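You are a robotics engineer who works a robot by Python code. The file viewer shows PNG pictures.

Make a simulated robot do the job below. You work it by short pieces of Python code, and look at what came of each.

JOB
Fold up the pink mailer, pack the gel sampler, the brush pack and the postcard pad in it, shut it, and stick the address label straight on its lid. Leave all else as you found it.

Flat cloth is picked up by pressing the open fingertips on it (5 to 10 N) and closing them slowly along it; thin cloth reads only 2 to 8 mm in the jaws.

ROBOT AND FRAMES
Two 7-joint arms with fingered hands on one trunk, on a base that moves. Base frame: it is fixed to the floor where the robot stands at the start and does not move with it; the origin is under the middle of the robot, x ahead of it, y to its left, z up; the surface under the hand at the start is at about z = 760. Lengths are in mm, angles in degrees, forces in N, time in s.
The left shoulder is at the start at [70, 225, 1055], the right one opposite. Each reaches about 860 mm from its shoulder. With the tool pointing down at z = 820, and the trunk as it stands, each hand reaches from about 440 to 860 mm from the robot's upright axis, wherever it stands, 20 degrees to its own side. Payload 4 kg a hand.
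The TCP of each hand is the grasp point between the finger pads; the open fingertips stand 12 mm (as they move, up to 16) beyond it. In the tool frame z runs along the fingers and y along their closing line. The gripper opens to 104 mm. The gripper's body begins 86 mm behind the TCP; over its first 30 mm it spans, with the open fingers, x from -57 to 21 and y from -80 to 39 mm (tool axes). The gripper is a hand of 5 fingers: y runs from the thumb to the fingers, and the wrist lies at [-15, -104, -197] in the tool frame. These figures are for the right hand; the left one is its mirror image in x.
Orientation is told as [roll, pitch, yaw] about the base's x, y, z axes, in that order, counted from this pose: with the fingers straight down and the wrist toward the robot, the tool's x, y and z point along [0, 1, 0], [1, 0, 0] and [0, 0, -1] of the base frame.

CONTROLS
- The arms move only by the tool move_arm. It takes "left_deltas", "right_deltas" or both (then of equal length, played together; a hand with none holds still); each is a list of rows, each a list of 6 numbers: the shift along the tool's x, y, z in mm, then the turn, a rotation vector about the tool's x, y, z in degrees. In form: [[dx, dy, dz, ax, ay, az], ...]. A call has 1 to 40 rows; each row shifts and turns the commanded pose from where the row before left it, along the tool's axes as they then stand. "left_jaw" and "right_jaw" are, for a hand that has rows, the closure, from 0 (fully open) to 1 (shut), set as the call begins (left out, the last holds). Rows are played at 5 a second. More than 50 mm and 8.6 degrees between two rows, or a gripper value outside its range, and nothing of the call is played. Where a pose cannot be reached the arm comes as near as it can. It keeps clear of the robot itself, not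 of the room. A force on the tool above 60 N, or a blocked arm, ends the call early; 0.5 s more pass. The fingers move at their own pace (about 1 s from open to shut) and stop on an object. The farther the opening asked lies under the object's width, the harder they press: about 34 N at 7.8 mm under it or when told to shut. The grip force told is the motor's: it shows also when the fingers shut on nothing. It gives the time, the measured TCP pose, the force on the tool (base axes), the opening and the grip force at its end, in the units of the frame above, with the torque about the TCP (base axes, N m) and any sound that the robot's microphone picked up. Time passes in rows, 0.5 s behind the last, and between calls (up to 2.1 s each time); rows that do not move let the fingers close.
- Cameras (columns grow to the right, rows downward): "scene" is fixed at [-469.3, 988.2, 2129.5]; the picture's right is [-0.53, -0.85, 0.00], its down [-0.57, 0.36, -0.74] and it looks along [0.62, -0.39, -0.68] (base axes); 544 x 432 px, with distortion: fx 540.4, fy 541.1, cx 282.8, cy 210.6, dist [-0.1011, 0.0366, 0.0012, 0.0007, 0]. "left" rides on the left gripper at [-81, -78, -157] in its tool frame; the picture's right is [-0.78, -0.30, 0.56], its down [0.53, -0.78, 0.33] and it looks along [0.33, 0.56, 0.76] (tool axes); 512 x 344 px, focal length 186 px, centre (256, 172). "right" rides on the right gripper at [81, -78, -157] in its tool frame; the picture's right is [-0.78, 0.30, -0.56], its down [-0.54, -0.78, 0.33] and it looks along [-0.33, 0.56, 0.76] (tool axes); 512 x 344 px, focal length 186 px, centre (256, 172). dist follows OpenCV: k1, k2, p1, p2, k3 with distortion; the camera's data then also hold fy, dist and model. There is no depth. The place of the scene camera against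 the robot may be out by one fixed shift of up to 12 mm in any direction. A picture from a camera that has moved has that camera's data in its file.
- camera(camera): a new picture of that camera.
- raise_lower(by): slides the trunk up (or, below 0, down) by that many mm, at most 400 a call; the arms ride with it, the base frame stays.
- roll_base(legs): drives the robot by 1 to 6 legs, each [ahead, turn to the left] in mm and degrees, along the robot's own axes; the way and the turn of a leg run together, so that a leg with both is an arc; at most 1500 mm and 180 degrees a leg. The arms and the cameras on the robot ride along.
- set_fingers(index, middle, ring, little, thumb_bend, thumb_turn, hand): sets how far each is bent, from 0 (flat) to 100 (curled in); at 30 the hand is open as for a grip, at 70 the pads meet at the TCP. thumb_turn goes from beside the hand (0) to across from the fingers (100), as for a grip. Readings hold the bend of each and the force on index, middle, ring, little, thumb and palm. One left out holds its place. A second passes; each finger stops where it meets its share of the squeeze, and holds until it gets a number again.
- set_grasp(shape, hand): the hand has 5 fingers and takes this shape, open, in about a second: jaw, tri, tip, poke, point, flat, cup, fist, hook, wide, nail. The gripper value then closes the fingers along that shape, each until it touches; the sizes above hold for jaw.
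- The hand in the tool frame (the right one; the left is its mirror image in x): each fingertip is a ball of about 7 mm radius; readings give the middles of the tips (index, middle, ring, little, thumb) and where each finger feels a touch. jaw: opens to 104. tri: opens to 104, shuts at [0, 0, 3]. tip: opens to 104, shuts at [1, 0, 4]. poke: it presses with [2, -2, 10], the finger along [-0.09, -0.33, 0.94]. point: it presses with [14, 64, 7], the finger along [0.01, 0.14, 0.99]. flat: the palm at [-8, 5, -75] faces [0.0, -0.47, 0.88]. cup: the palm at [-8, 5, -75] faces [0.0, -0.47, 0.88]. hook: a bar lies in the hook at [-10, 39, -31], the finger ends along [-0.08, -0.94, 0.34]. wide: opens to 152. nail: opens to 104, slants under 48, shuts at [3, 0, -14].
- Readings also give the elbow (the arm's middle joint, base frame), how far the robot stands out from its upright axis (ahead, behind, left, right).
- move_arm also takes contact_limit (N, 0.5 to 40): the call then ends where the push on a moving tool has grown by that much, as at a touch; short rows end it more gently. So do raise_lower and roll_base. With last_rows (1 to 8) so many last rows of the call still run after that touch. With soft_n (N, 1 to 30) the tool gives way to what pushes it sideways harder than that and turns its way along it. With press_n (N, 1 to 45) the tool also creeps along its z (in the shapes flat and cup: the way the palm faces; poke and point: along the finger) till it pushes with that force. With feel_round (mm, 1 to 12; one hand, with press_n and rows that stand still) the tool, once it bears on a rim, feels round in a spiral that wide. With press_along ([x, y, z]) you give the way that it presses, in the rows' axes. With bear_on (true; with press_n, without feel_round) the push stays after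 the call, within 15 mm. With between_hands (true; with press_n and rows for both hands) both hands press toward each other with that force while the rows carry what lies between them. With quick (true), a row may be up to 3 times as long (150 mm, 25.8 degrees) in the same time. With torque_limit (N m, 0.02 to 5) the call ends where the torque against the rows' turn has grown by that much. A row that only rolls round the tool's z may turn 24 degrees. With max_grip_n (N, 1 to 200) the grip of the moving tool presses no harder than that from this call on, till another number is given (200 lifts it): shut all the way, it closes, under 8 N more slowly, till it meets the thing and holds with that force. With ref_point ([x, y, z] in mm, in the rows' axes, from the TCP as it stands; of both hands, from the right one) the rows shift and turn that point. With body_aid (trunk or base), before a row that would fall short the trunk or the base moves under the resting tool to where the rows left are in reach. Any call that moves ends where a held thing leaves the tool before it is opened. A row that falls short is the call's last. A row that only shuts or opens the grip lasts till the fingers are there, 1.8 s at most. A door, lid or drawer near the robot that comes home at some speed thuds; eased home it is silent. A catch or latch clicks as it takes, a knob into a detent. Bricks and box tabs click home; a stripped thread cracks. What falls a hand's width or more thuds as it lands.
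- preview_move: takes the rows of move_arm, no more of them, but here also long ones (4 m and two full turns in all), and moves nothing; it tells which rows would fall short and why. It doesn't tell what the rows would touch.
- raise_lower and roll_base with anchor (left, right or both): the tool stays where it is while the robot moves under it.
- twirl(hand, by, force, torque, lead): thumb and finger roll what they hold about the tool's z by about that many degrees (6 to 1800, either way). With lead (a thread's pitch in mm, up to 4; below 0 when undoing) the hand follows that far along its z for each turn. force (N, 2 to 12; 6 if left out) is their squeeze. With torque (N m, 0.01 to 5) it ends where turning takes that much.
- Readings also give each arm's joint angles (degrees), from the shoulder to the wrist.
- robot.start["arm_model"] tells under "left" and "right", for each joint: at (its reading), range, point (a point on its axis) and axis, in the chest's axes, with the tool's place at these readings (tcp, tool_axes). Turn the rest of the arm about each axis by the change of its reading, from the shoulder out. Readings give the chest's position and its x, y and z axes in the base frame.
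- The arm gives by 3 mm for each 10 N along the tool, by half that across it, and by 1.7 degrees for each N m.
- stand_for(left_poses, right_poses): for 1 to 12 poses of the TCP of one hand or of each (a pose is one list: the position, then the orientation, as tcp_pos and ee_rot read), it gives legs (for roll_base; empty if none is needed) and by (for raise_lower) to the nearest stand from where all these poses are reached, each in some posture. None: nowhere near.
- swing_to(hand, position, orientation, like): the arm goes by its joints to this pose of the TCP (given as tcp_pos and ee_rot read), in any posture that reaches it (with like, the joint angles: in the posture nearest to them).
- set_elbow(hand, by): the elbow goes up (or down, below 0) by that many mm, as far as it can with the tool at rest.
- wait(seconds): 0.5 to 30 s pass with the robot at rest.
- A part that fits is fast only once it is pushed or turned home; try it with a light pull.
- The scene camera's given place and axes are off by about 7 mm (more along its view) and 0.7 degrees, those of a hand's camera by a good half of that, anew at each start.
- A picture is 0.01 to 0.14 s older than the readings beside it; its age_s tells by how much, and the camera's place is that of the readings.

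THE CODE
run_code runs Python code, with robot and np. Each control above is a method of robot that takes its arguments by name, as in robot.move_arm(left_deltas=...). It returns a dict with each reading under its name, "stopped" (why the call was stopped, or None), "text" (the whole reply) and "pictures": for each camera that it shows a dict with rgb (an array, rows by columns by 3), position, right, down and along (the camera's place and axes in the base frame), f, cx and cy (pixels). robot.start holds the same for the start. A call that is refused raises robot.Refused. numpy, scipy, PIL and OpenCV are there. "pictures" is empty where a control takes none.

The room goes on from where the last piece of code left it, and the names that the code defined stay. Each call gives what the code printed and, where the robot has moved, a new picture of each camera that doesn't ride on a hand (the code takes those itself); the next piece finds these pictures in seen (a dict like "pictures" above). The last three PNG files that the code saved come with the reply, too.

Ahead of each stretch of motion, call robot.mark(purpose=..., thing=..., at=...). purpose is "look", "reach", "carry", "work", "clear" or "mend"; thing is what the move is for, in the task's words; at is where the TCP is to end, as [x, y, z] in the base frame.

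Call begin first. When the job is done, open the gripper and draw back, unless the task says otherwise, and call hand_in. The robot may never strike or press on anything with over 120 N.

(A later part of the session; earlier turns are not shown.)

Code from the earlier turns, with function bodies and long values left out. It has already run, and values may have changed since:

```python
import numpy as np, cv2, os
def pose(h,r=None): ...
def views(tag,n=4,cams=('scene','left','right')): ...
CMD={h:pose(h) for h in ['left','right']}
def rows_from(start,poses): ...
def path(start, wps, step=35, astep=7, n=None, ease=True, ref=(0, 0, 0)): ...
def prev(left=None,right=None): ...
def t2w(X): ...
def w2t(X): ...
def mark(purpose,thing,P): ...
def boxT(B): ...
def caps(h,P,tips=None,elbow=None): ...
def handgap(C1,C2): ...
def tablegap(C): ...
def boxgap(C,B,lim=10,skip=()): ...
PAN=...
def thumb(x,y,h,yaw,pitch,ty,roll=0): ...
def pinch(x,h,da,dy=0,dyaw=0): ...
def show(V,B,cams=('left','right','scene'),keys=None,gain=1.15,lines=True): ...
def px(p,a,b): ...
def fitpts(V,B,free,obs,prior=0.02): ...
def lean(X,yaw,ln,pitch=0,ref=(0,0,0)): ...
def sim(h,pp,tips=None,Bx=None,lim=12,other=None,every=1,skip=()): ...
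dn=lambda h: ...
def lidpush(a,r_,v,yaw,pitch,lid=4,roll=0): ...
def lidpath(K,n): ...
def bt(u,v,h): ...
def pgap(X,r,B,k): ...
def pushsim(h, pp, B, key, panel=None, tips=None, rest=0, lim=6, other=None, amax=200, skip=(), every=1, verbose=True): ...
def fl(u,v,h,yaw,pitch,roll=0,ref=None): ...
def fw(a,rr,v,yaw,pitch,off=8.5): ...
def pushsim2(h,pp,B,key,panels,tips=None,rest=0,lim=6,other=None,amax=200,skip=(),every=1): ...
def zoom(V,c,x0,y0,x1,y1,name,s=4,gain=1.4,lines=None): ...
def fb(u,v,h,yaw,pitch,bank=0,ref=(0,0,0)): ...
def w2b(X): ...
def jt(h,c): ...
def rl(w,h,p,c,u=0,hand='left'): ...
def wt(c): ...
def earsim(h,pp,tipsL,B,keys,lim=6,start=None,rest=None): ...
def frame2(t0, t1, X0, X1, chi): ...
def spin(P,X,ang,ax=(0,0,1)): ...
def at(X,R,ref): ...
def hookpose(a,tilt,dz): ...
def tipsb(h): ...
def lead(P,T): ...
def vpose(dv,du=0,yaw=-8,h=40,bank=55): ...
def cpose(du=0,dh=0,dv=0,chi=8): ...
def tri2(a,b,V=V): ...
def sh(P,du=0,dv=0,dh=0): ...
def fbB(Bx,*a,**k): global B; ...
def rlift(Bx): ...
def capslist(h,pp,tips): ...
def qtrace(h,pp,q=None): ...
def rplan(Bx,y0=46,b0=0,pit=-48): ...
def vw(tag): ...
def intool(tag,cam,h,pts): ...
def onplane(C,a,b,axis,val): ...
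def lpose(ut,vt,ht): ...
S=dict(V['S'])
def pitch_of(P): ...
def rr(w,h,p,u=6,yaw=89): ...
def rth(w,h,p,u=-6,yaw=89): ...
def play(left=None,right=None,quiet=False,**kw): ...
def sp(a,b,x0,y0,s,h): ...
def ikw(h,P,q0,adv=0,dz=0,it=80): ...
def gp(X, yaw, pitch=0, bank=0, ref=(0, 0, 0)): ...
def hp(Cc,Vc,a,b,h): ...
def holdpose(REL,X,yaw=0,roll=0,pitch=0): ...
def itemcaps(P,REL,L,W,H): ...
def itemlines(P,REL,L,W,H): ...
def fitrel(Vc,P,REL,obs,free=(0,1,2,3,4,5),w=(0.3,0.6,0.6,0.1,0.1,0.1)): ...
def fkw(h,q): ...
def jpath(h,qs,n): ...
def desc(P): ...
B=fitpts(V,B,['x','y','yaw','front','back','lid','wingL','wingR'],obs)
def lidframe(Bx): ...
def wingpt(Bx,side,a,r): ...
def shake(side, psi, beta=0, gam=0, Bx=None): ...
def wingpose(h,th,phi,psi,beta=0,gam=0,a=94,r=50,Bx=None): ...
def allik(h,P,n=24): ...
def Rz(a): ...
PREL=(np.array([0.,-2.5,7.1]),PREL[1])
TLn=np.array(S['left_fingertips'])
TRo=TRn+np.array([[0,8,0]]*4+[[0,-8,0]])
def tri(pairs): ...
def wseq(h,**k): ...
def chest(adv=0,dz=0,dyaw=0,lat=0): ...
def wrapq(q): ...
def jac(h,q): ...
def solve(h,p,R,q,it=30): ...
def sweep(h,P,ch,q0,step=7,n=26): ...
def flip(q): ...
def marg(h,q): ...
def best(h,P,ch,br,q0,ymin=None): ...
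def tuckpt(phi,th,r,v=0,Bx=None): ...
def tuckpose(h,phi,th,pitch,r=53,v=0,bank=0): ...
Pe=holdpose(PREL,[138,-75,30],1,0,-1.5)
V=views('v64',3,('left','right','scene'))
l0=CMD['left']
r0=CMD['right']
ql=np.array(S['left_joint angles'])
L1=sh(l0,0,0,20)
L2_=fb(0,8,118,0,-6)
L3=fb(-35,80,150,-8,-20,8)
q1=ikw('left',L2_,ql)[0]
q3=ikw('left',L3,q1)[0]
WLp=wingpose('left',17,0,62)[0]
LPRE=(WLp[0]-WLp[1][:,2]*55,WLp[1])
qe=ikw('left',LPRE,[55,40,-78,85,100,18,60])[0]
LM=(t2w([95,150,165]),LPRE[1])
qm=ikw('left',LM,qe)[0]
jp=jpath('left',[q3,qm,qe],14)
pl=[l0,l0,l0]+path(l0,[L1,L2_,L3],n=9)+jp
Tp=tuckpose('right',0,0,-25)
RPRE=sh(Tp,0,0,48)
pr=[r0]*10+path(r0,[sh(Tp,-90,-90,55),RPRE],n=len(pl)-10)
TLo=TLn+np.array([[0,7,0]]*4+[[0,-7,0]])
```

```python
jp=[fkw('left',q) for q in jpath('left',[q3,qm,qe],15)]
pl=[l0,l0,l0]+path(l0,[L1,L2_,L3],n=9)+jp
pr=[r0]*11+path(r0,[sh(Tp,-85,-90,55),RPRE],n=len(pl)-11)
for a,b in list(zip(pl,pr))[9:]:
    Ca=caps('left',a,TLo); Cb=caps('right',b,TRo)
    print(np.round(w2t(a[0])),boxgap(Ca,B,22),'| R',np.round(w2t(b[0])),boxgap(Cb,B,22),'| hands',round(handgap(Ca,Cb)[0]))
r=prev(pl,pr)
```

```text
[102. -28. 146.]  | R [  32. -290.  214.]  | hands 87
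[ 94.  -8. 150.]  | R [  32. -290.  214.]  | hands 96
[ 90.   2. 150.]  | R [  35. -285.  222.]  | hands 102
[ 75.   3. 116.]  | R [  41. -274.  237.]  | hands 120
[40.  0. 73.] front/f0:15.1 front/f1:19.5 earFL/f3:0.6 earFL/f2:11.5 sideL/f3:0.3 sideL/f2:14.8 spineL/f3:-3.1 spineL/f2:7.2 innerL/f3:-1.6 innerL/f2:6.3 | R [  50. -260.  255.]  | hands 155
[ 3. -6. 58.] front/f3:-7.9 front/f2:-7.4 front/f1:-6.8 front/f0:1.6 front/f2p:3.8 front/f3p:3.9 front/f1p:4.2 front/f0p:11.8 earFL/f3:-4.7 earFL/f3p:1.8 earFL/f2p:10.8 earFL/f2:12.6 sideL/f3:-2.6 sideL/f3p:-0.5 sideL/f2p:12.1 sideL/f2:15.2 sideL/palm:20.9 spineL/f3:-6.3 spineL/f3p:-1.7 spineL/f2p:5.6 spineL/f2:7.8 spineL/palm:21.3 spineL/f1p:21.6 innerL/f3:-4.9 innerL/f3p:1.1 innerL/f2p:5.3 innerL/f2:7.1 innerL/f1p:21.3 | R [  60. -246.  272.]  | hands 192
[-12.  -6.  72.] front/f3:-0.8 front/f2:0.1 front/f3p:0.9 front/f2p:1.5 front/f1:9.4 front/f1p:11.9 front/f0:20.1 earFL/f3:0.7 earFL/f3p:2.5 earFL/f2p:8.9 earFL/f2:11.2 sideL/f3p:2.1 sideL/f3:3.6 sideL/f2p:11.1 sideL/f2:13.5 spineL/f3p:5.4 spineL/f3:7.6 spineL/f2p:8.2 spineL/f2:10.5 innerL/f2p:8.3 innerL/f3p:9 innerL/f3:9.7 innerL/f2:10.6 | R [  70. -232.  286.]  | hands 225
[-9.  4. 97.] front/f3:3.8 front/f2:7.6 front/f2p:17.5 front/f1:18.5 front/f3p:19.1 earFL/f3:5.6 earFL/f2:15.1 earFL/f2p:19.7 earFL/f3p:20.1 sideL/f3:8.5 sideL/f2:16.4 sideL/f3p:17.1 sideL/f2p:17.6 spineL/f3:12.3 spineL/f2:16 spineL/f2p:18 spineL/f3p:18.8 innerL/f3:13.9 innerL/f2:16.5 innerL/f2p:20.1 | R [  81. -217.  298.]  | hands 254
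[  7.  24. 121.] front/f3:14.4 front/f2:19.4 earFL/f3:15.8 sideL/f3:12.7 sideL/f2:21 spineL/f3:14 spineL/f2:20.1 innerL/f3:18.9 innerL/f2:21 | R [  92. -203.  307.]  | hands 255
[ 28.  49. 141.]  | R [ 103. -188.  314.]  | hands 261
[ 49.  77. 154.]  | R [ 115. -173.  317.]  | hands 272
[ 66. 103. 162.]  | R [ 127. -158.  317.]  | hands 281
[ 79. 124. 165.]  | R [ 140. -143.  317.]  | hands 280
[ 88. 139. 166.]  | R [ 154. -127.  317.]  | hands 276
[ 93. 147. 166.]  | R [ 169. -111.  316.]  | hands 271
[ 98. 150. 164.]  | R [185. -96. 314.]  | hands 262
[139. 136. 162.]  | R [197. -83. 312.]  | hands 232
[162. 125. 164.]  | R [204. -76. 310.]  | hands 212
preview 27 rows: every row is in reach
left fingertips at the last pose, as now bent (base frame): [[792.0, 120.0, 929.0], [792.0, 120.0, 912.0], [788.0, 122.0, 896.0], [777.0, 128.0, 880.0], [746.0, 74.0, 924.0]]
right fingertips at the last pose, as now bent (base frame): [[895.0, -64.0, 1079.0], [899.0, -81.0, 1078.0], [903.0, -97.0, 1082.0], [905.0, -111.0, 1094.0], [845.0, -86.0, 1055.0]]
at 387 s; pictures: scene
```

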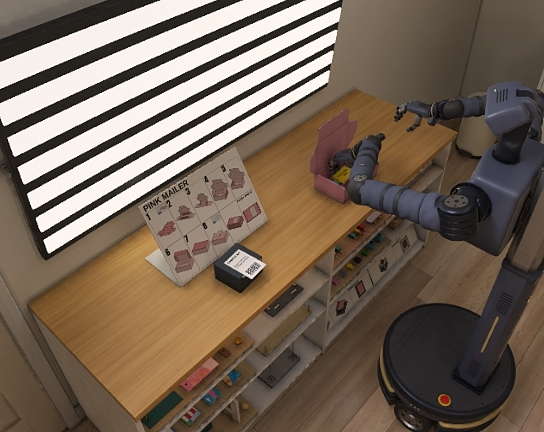

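```python
def wpath(h,qa,qb,Xs,ss=None):
    c,A_=chest(); out=[]; Qs=[]; n=len(Xs)
    for i,Xw in enumerate(Xs):
        s=(i+1)/n if ss is None else ss[i]
        qi=np.array(qa)*(1-s)+np.array(qb)*s; q=qi.copy(); p=A_.T@(Xw-c)
        for _ in range(60):
            pp_,RR,pts,J=jac(h,q); e=p-pp_; Jp=J[:3,:4]
            Ji=Jp.T@np.linalg.inv(Jp@Jp.T+np.eye(3)*10)
            dq=Ji@e+0.5*(np.eye(4)-Ji@Jp)@np.radians(qi[:4]-q[:4])
            q[:4]+=np.degrees(np.clip(dq,-.2,.2))
        pp_,RR,pts,J=jac(h,q); out.append((c+A_@pp_,A_@RR)); Qs.append(q)
    return out,Qs
L2_=fb(0,8,118,0,-8)
q1=ikw('left',L2_,ql)[0]
LPRE=(WLp[0]-WLp[1][:,2]*60,WLp[1]); qe=ikw('left',LPRE,[55,40,-78,85,100,18,60])[0]
Xs=[P_[0] for P_ in path(L2_,[(t2w([92,-20,165]),L2_[1]),(t2w([85,90,175]),L2_[1]),(t2w([120,140,168]),L2_[1]),(LPRE[0],L2_[1])],n=18,ease=False)]
ss=np.linspace(0,1,19)[1:]
jp,Qs=wpath('left',q1,qe,Xs,ss)
pl=[l0,l0,l0]+path(l0,[L1,L2_],n=5)+jp
pr=[r0]*12+path(r0,[sh(Tp,-85,-90,55),RPRE],n=len(pl)-12)
rw=np.array(rows_from(l0,pl)); print(np.linalg.norm(rw[:,:3],axis=1).max(),np.linalg.norm(rw[:,3:],axis=1).max())
for i,(a,b) in list(enumerate(zip(pl,pr)))[8:]:
    Ca=caps('left',a,TLo); Cb=caps('right',b,TRo)
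    print(np.round(w2t(a[0])),np.round(Qs[i-8]).astype(int),boxgap(Ca,B,22),'| R',boxgap(Cb,B,22),'| hands',round(handgap(Ca,Cb)[0]))
r=prev(pl,pr)
```

```text
21.94050519353046 7.768692374639808
[117. -60. 131.] [ 78  11 -85  86  38 -74  76]  | R  | hands 106
[109. -51. 144.] [ 78  16 -83  91  43 -68  73]  | R  | hands 118
[101. -40. 154.] [ 78  22 -82  94  48 -62  71]  | R  | hands 139
[ 95. -29. 162.] [ 77  26 -81  96  53 -56  68]  | R  | hands 166
[ 91. -17. 166.] [ 76  31 -80  97  58 -50  66]  | R  | hands 186
[ 87.  -3. 168.] [ 74  35 -79  98  63 -44  63]  | R  | hands 200
[ 84.  13. 170.] [ 72  39 -78  99  68 -38  60]  | R  | hands 214
[ 81.  30. 172.] [ 70  43 -78 100  73 -33  58]  | R  | hands 228
[ 80.  47. 173.] [ 68  47 -77 101  78 -27  55]  | R  | hands 243
[ 81.  64. 174.] [ 66  50 -77 102  83 -21  53]  | R  | hands 256
[ 83.  81. 175.] [ 63  53 -77 102  88 -15  50]  | R  | hands 267
[ 87.  96. 175.] [ 61  55 -77 102  93  -9  47]  | R  | hands 275
[ 96. 114. 173.] [ 59  56 -77 101  99  -3  45]  | R  | hands 278
[106. 130. 171.] [ 57  57 -77 100 104   3  42]  | R  | hands 280
[116. 139. 169.] [ 55  56 -77 100 109   9  39]  | R  | hands 271
[126. 139. 167.] [ 53  54 -77  99 114  14  37]  | R  | hands 253
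[141. 135. 165.] [ 52  51 -77  97 119  20  34]  | R  | hands 233
[159. 129. 164.] [ 51  47 -77  95 124  26  32]  | R  | hands 216
preview 26 rows: every row is in reach
left fingertips at the last pose, as now bent (base frame): [[788.0, 123.0, 928.0], [788.0, 123.0, 911.0], [785.0, 125.0, 895.0], [774.0, 131.0, 880.0], [742.0, 77.0, 923.0]]
right fingertips at the last pose, as now bent (base frame): [[895.0, -65.0, 1079.0], [899.0, -81.0, 1078.0], [904.0, -97.0, 1082.0], [905.0, -112.0, 1094.0], [845.0, -87.0, 1055.0]]
at 387 s; pictures: scene
```

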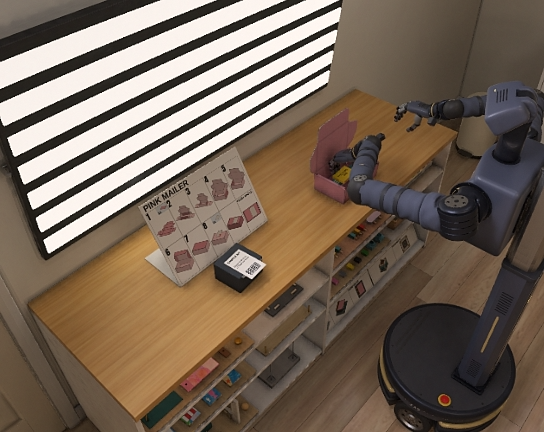

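```python
mark('clear','postcard pad',pl[-1])
r=play(pl,pr,left_jaw=0.42)
V=views('v65',3,('left','right','scene'))
show(V,B,lines=True)
```

```text
t 393.0 stopped None
  left tcp [766.2 104.6 922.3] T [158.6 129.5 162. ] err [-0.9  0.5 -1.7] 0.4 F [ 0.2 -0.5  0.1] w 60.7 ff [0.0, 0.1, 0.0, 0.1, 0.0, 0.0] q [18, 23, -20, 94, 44, -14, 74]
  right tcp [ 869.5  -78.2 1070. ] T [203.2 -75.7 309.7] err [-0.5  0.6 -0.8] 0.3 F [-0.4 -0.1  0.1] w 42.2 ff [0.0, 0.1, 0.0, 0.0, 0.1, 0.1] q [89, 28, -76, 92, 34, -74, 65]
   left joints allow a turn about the tool's z of [130.0, -170.0]
   right joints allow a turn about the tool's z of [110.0, -130.0]
at 393 s; pictures: scene, a.png, b.png, c.png
```

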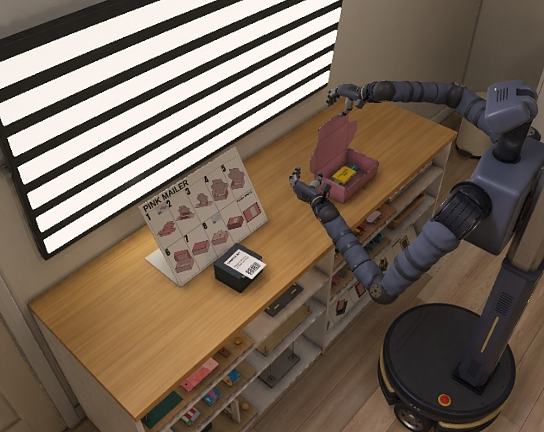

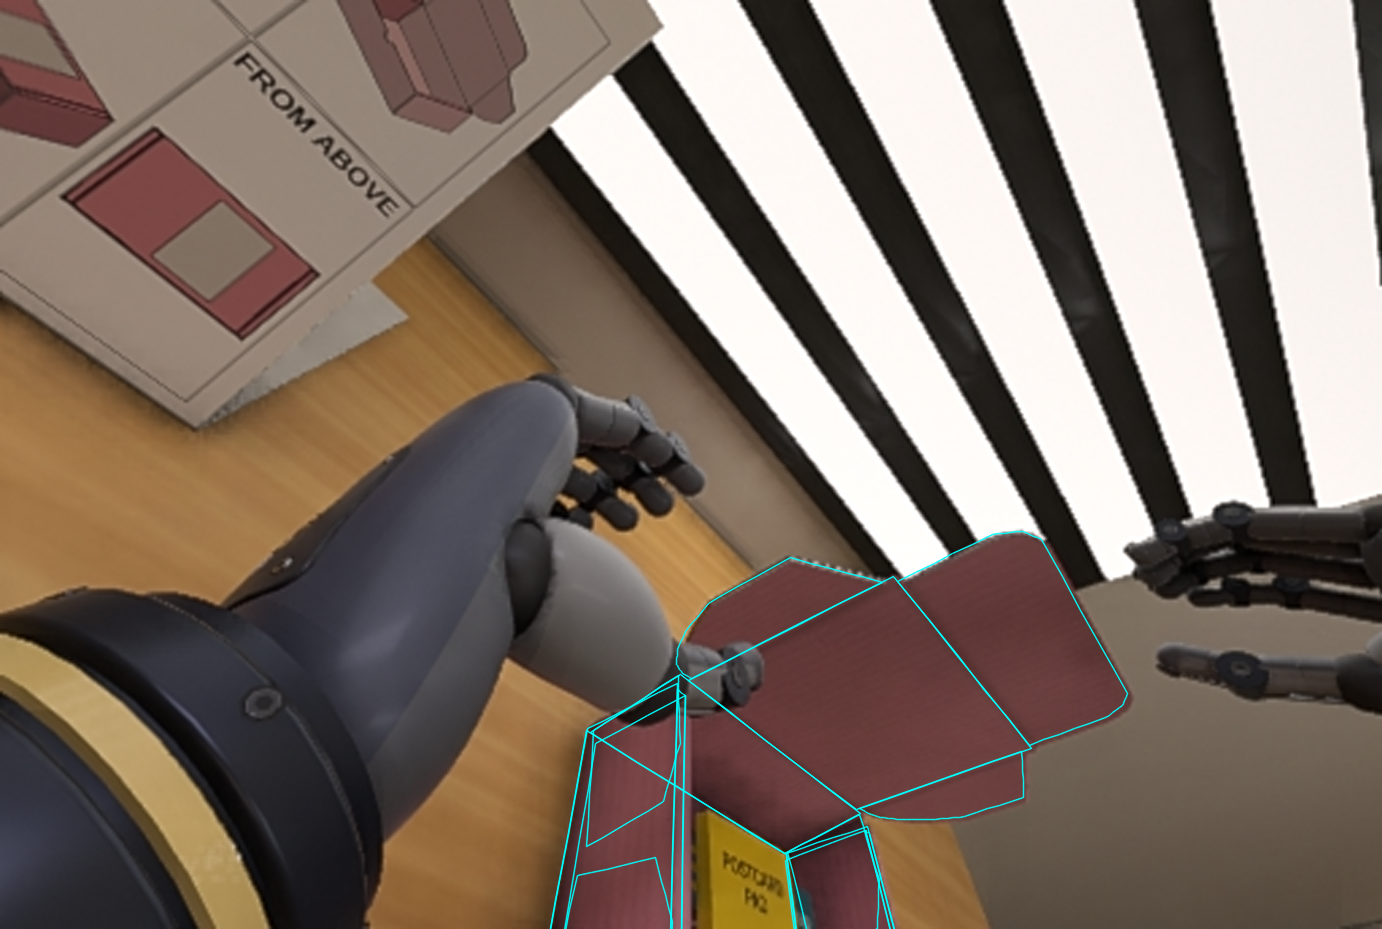

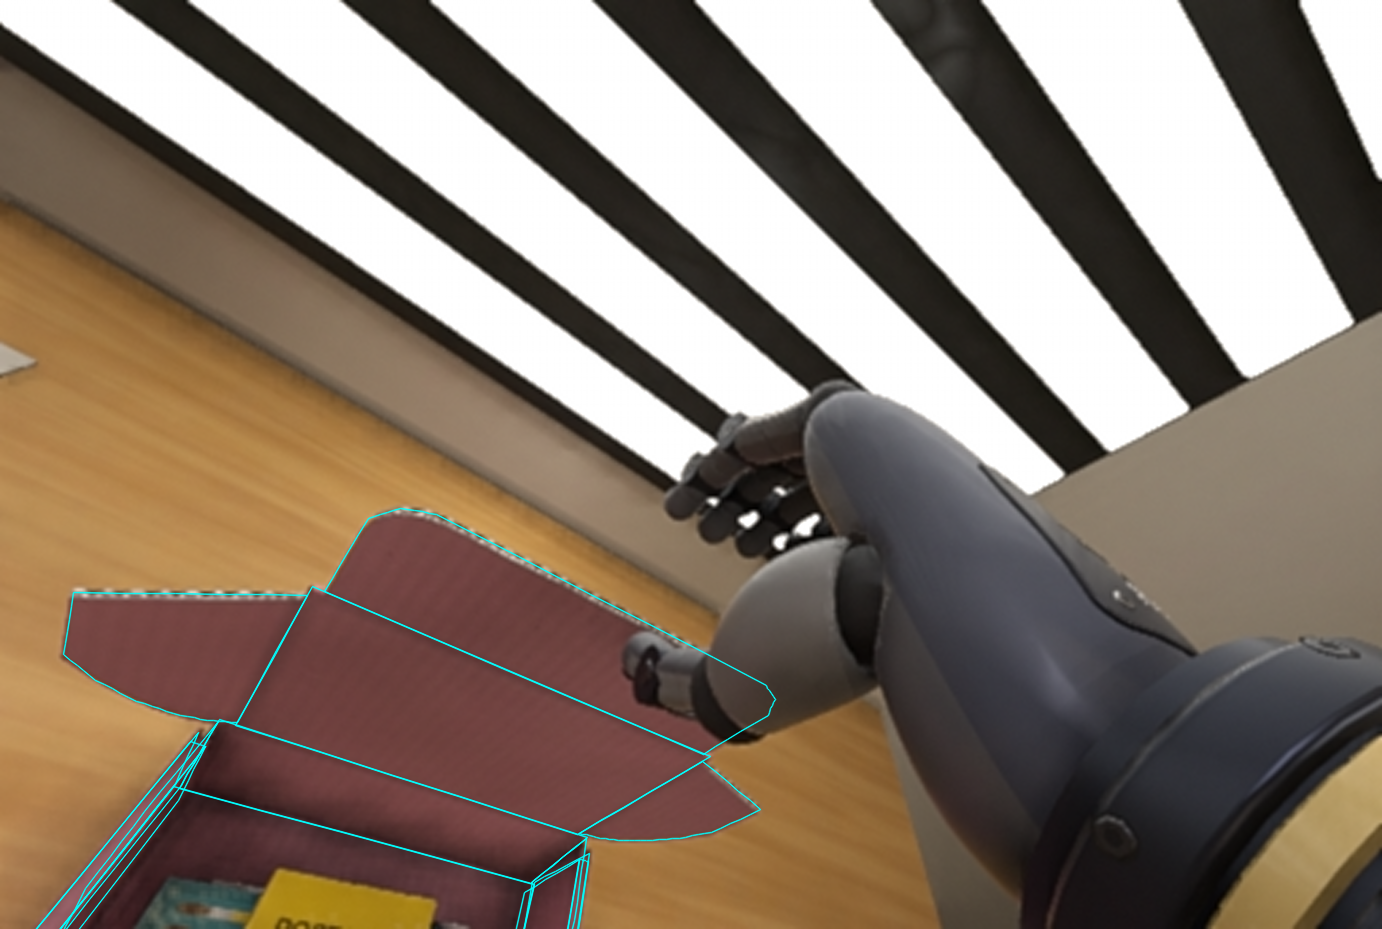

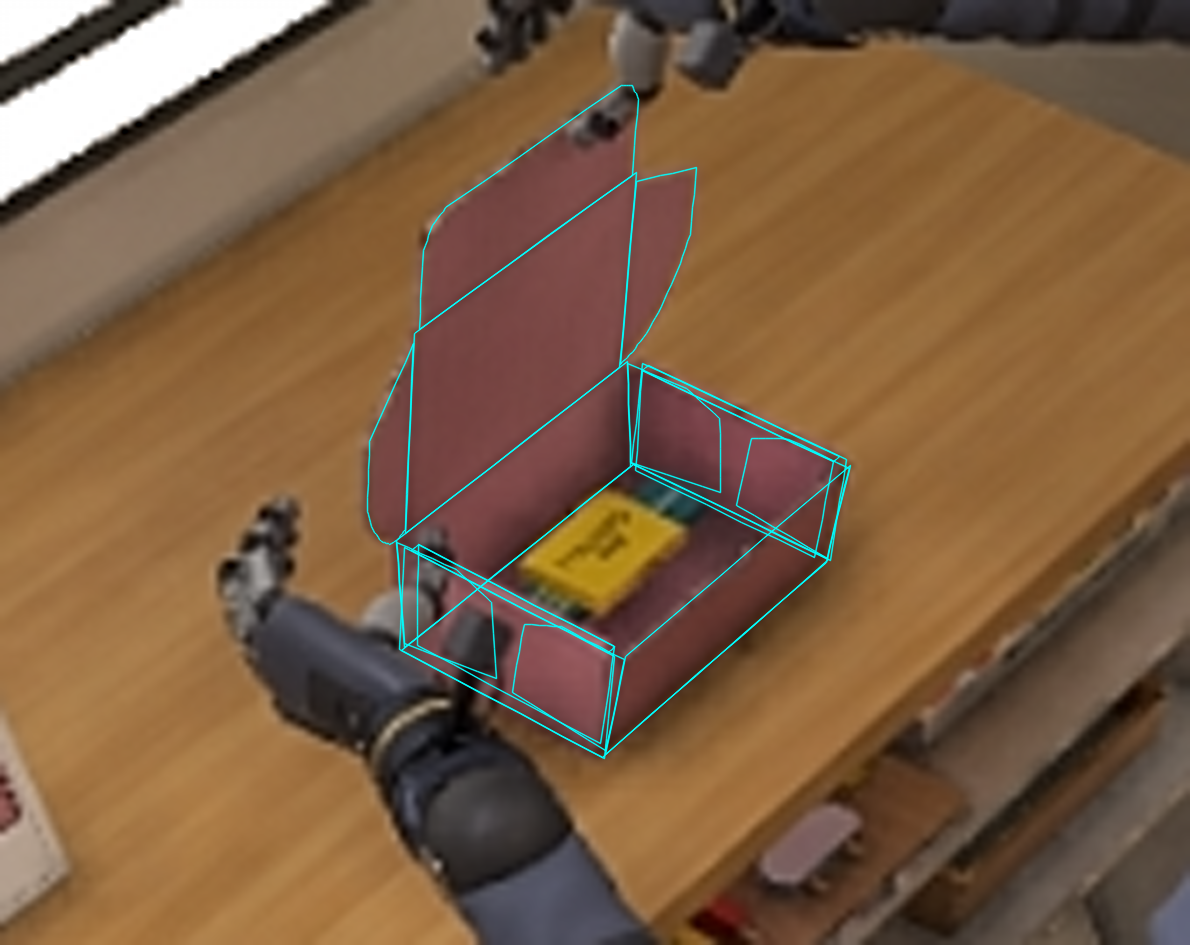

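```python
SHUT=np.array([[6,8,4],[-11,8,4],[-27,9,0],[-42,11,-12],[0,-9,3.]])
def tfold(th):
    phi=-8*min(1,th/100.); pit=-25-63*th/132
    Bx=dict(B); Bx['lid']=phi+90-B['back']; Bx['tuck']=th
    return tuckpose('right',phi,th,pit,r=52),Bx
q=np.array(S['right_joint angles']); pr=[]
for th in range(0,133,11):
    Pq,Bx=tfold(th); pr.append(Pq); q,e,el=ikw('right',Pq,q)
    Cb=caps('right',Pq,SHUT)
    print(th,np.round(w2t(Pq[0])),np.round(q).astype(int),'tab',tablegap(Cb),boxgap(Cb,Bx,6),round(handgap(Cb,caps('left',pose('left'),TLo))[0]))
r=prev(None,pr)
```

```text
0 [204. -76. 261.] [ 82  28 -75  93  28 -72  66] tab (np.float64(247.7), 'thumb') tuck/f3:-4.1 tuck/f2:-2.3 tuck/f1:-1.5 tuck/f0:-1.5 tuck/thumb:1 203
11 [196. -76. 261.] [ 77  29 -72  98  19 -73  68] tab (np.float64(246.2), 'thumb') tuck/f3:-3.2 tuck/f2:-1.8 tuck/f1:-1.4 tuck/f0:-1.4 tuck/thumb:1.3 200
22 [189. -76. 258.] [ 71  30 -69 102   9 -73  69] tab (np.float64(243.0), 'thumb') tuck/f3:-2.1 tuck/f2:-1.3 tuck/f0:-1.3 tuck/f1:-1.3 tuck/thumb:1.5 197
33 [183. -77. 254.] [ 63  29 -64 105  -1 -72  67] tab (np.float64(238.4), 'thumb') tuck/f0:-1.2 tuck/f1:-1.2 tuck/f3:-0.9 tuck/f2:-0.9 tuck/thumb:1.7 190
44 [177. -77. 248.] [ 55  27 -58 107 -11 -70  65] tab (np.float64(232.4), 'thumb') tuck/f0:-1.2 tuck/f1:-1.2 tuck/f2:-0.6 tuck/f3:0.3 tuck/thumb:1.8 181
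55 [173. -77. 241.] [ 47  25 -53 107 -22 -65  64] tab (np.float64(225.1), 'thumb') tuck/f1:-1.3 tuck/f0:-1.3 tuck/f2:-0.3 tuck/f3:1.5 tuck/thumb:1.9 172
66 [169. -77. 233.] [ 40  23 -49 107 -32 -59  65] tab (np.float64(211.7), 'flange') tuck/f1:-1.4 tuck/f0:-1.4 tuck/f2:-0.1 tuck/thumb:1.9 tuck/f3:2.8 163
77 [168. -77. 224.] [ 34  21 -47 105 -43 -53  69] tab (np.float64(182.8), 'flange') tuck/f1:-1.6 tuck/f0:-1.6 tuck/f2:0.1 tuck/thumb:1.8 tuck/f3:3.9 155
88 [167. -77. 215.] [ 30  20 -45 103 -55 -48  77] tab (np.float64(153.1), 'flange') tuck/f1:-1.8 tuck/f0:-1.8 tuck/f2:0.2 tuck/thumb:1.6 tuck/f3:5 147
99 [169. -77. 205.] [ 28  19 -45  98 -69 -45  88] tab (np.float64(123.0), 'flange') tuck/f1:-2 tuck/f0:-2 tuck/f2:0.2 tuck/thumb:1 tuck/f3:6 140
110 [170. -77. 195.] [ 29  20 -49  94 -81 -48 101] tab (np.float64(92.6), 'flange') tuck/f0:-2.4 tuck/f1:-2.4 tuck/thumb:-0.5 tuck/f2:0.1 136
121 [173. -77. 186.] [ 33  21 -56  87 -88 -55 112] tab (np.float64(63.2), 'flange') tuck/f0:-2.9 tuck/f1:-2.9 tuck/thumb:-1.8 tuck/f2:0 134
132 [178. -77. 176.] [ 37  21 -64  80 -93 -63 121] tab (np.float64(35.4), 'flange') front/flange:1.6 tuck/f1:-3.4 tuck/f0:-3.4 tuck/thumb:-3.1 tuck/f2:-0.2 134
preview 13 rows: every row is in reach
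right fingertips at the last pose, as now bent (base frame): [[848.0, -80.0, 965.0], [853.0, -96.0, 964.0], [854.0, -113.0, 965.0], [847.0, -130.0, 967.0], [847.0, -86.0, 906.0]]
at 393 s; pictures: scene
```

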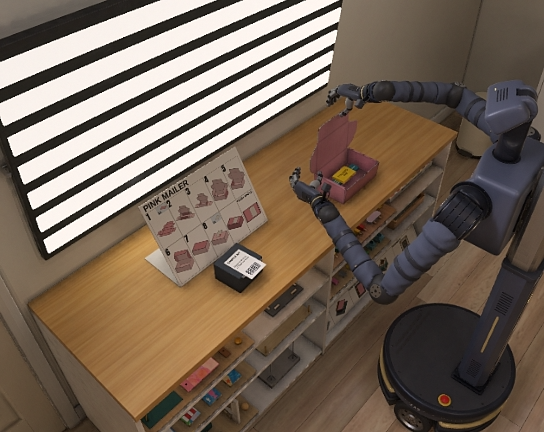

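```python
def tfold(th,r=52):
    phi=-8*min(1,th/100.); pit=-22-57*th/132
    Bx=dict(B); Bx['lid']=phi+90-B['back']; Bx['tuck']=th
    return tuckpose('right',phi,th,pit,r=r),Bx
Pq,Bx=tfold(132); print(boxgap(caps('right',Pq,SHUT),Bx,30))
T0_=sh(tfold(0)[0],1,0,0)
pr=path(CMD['right'],[T0_],n=5)
mark('reach','mailer tuck flap',T0_)
r=play(None,pr,quiet=True)
r=play(None,[T0_]*5,right_jaw=1.0,max_grip_n=8)
V=views('v66',3,('left','right','scene'))
show(V,B,cams=('left','right'),lines=True)
```

```text
front/flange:27.4 tuck/thumb:-5.3 tuck/f0:-4.3 tuck/f1:-4.3 tuck/f2:-0.8 tuck/f3:9.1
t 397.0 stopped None
  left tcp [766.1 104.4 922.6] T [158.4 129.3 162.3] err [-1.   0.4 -1.4] 0.3 F [-0.5  1.   0.2] w 60.7 ff [0.0, 0.0, 0.0, 0.0, 0.0, 0.1] q [18, 23, -20, 94, 44, -14, 74]
  right tcp [ 871.1  -78.6 1021.3] T [204.6 -76.5 261. ] err [-0.3 -0.2 -0.5] 0.3 F [-0.7  0.2  0.5] w 0.0 ff [3.8, 1.0, 2.1, 0.8, 8.0, 0.1] q [85, 28, -78, 91, 33, -72, 66]
   left_mean force [0.11, -0.09, 0.13]
   right_mean force [-0.07, -0.12, 0.24]
   right_touch [[6.6, -1.4, 1.5], [-11.1, -0.7, 1.7], [-28.2, -1.1, -1.4], [-43.0, 3.4, -14.0], [0.0, -4.9, 4.8]]
   right joints allow a turn about the tool's z of [110.0, -130.0]
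at 397 s; pictures: scene, a.png, b.png
```

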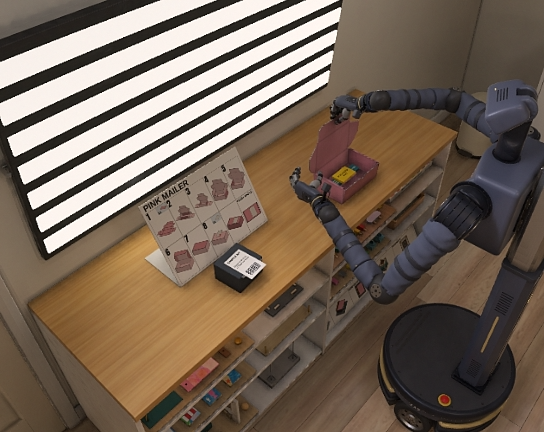

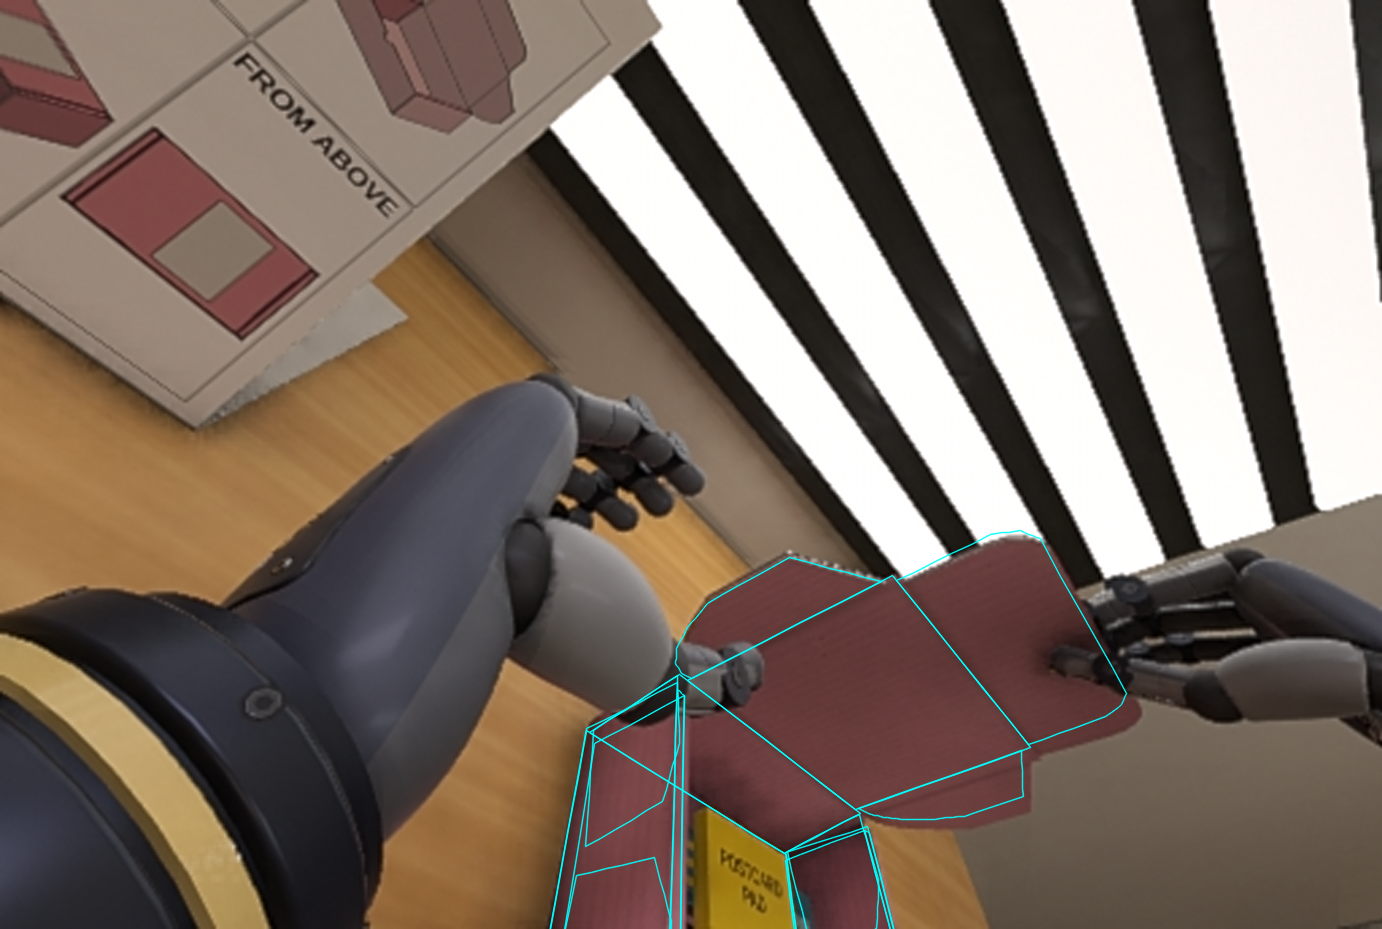

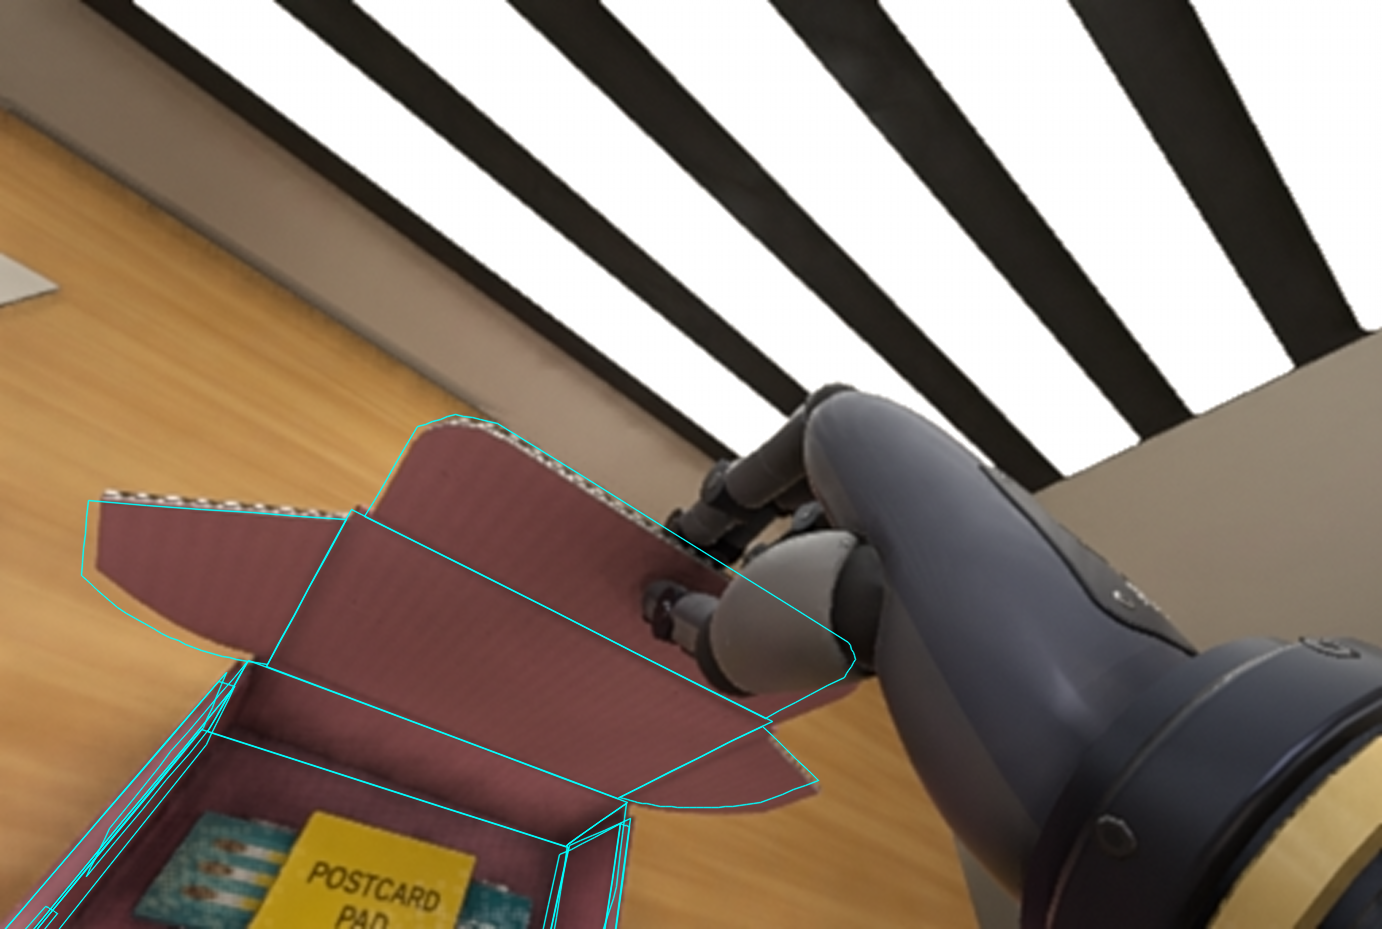

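```python
pr=[tfold(th)[0] for th in np.linspace(0,66,11)[1:]]
mark('work','mailer tuck flap',pr[-1])
r=play(None,pr)
V=views('v67',3,('left','right','scene'))
show(V,tfold(66)[1],cams=('left','right','scene'),lines=True)
```

```text
t 399.5 stopped None
  left tcp [763.1 103.4 922.5] T [155.3 129.3 162.2] err [-4.2  0.3 -1.5] 0.3 F [ 0.4 -0.3  0.3] w 60.7 ff [0.0, 0.1, 0.0, 0.1, 0.0, 0.1] q [18, 22, -20, 95, 44, -14, 74]
  right tcp [835.6 -89.5 999.1] T [167.5 -76.4 238.8] err [-2.2  0.2  5.3] 0.5 F [-2.2  0.1  9.7] w 0.0 ff [5.5, 3.7, 3.3, 0.1, 6.5, 0.0] q [73, 34, -86, 108, -13, -73, 90]
   right_touch [[6.4, 0.7, 5.5], [-11.7, 0.7, 3.5], [-28.1, -0.2, 0.9], None, [-0.1, -3.4, 3.5]]
   right joints allow a turn about the tool's z of [110.0, -100.0]
at 400 s; pictures: scene, a.png, b.png, c.png
```

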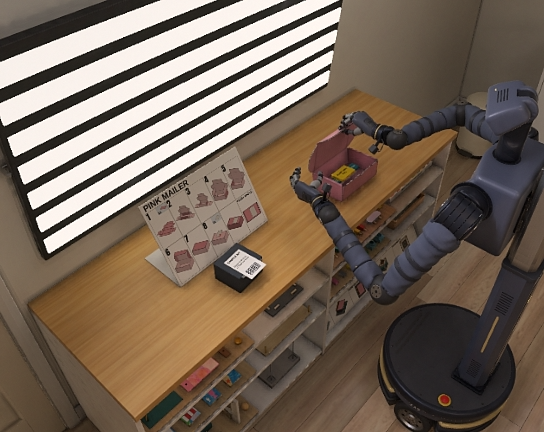

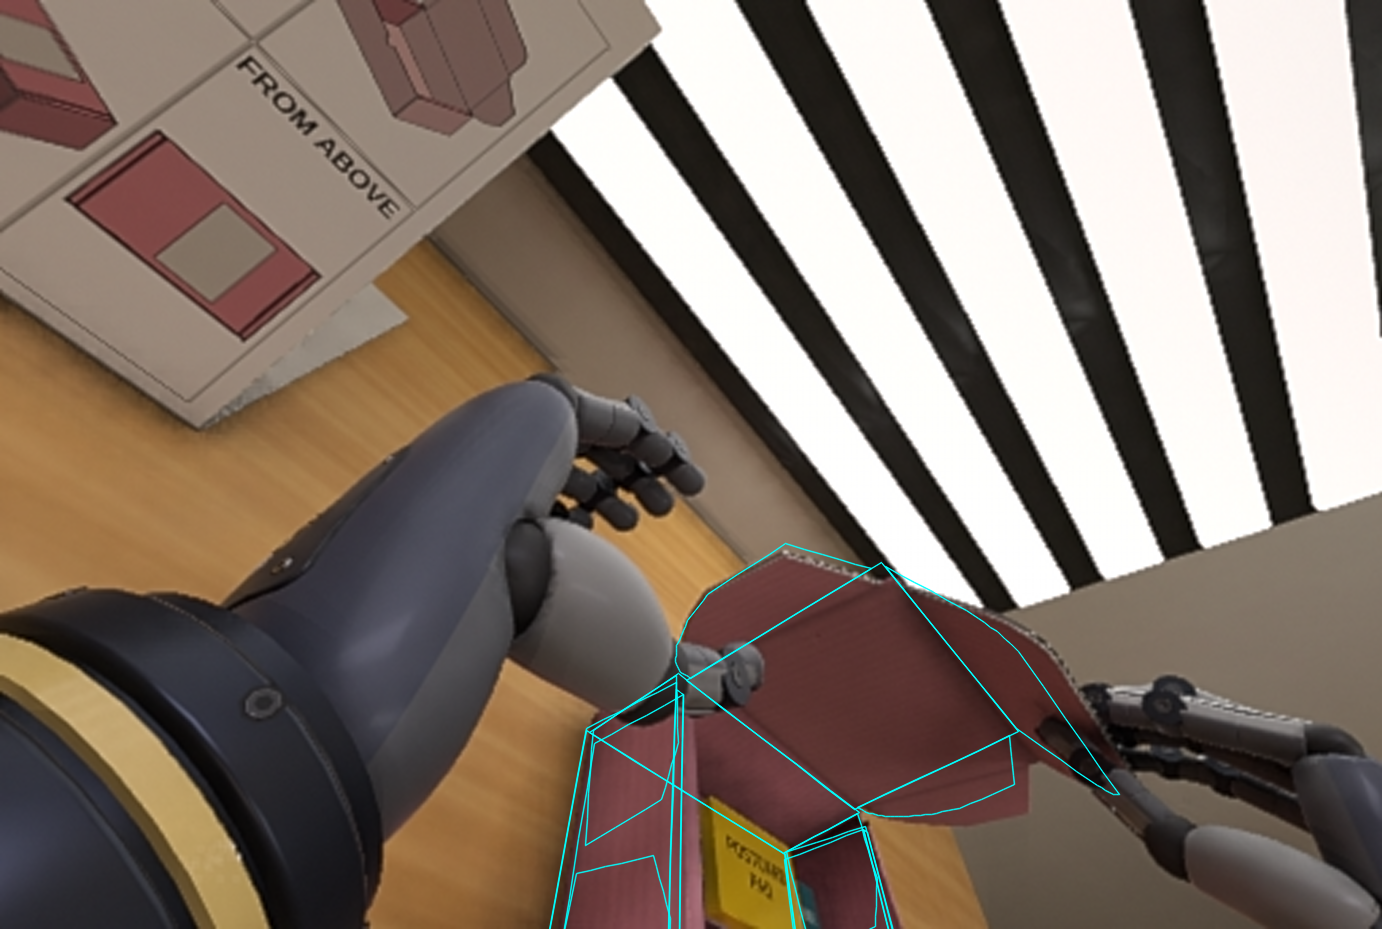

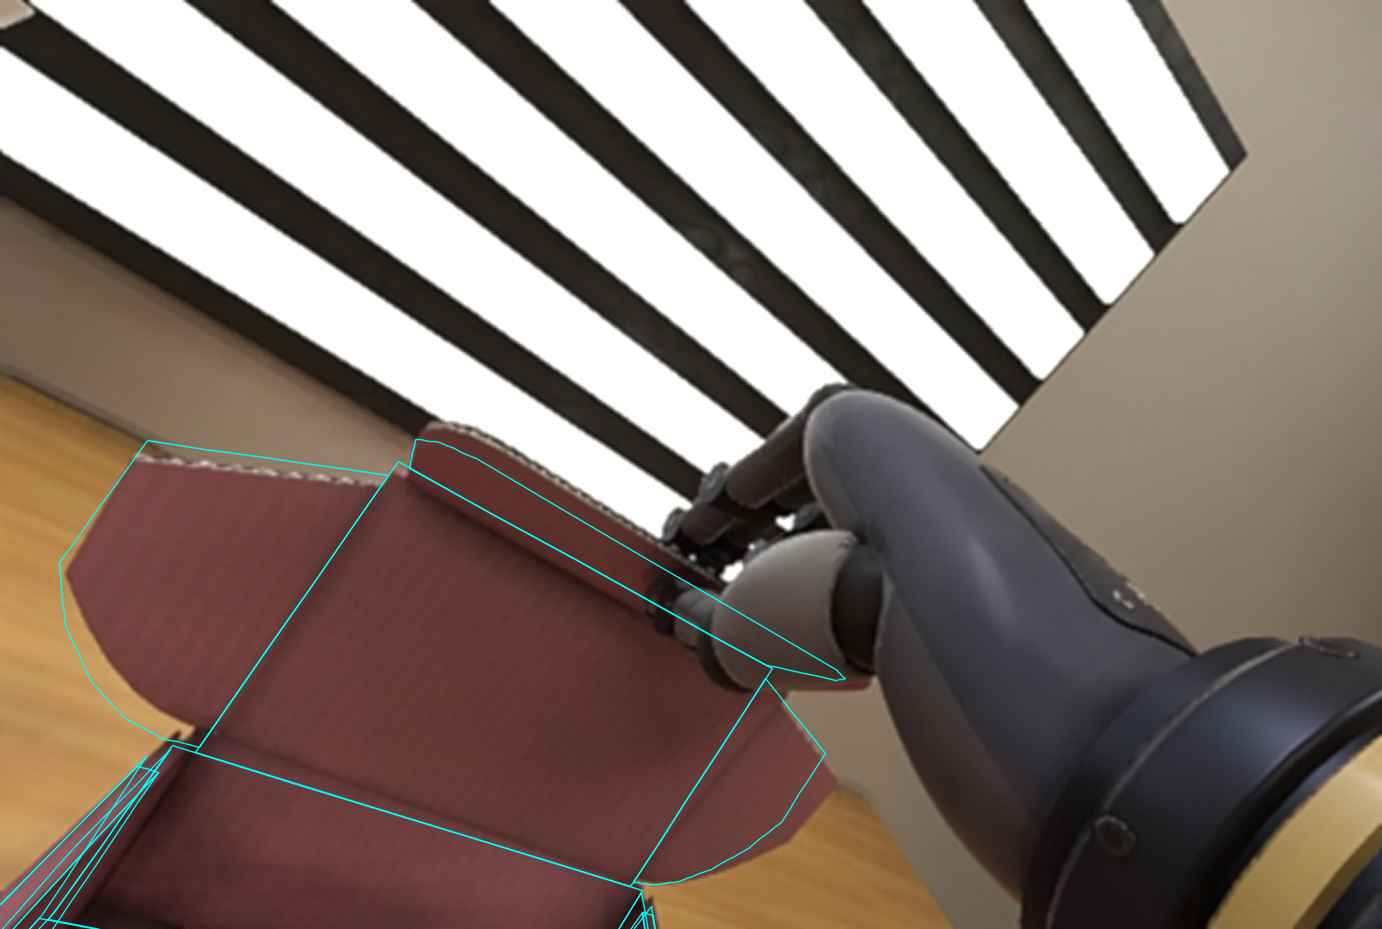

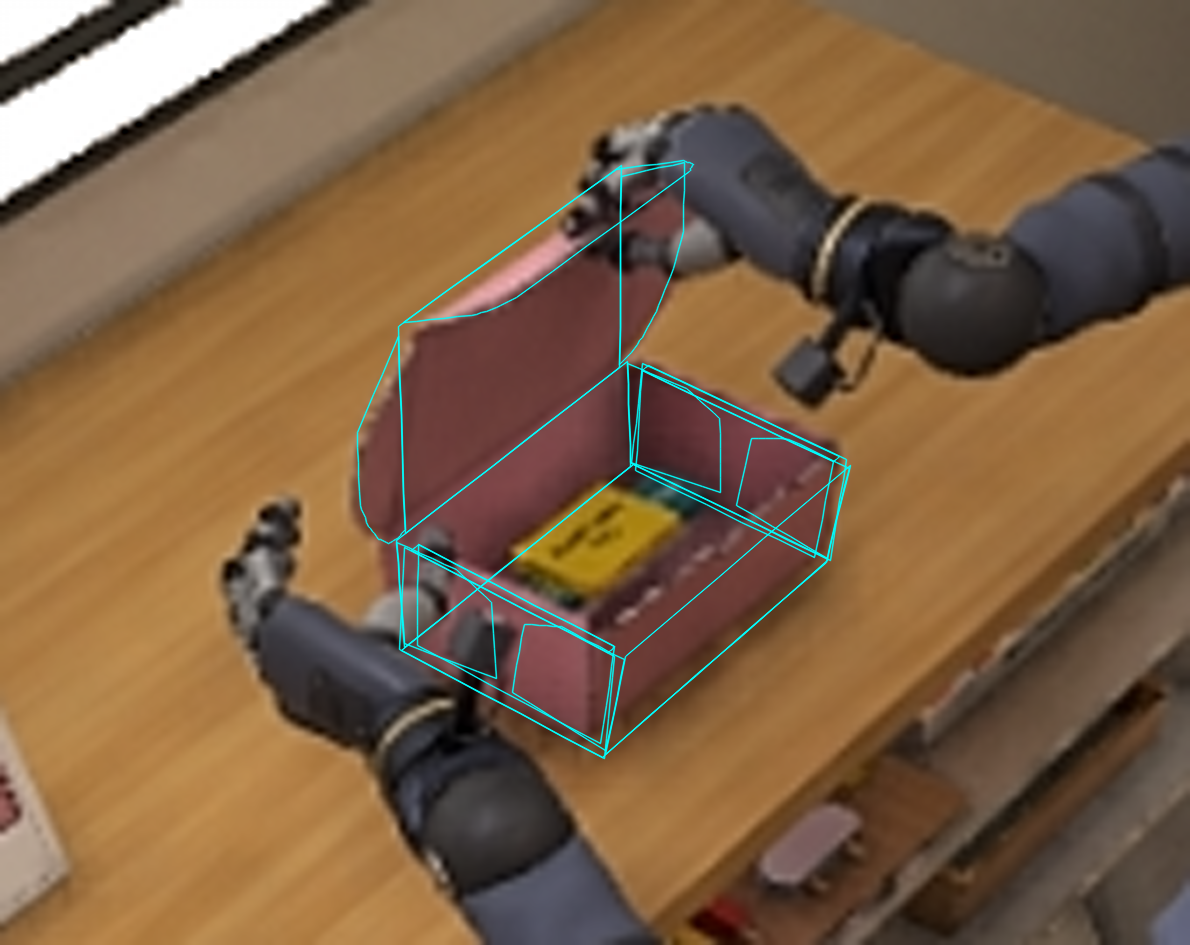

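```python
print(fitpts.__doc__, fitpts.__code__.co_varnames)
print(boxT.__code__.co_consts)
print({k:PAN[k][2] for k in ('base','front','back','sideL','spineL')})
show(V,B,cams=('left','right','scene'),lines=False,gain=1.5)
```

```text
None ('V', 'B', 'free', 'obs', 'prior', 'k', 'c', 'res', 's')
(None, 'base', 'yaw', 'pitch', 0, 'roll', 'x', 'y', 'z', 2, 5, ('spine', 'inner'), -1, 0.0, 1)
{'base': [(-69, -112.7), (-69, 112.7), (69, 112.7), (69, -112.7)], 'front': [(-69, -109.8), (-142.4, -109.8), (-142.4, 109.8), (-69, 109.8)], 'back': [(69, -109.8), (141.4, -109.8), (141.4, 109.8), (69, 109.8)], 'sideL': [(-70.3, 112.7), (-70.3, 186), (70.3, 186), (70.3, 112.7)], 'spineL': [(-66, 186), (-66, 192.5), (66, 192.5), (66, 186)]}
at 400 s; pictures: a.png, b.png, c.png
```

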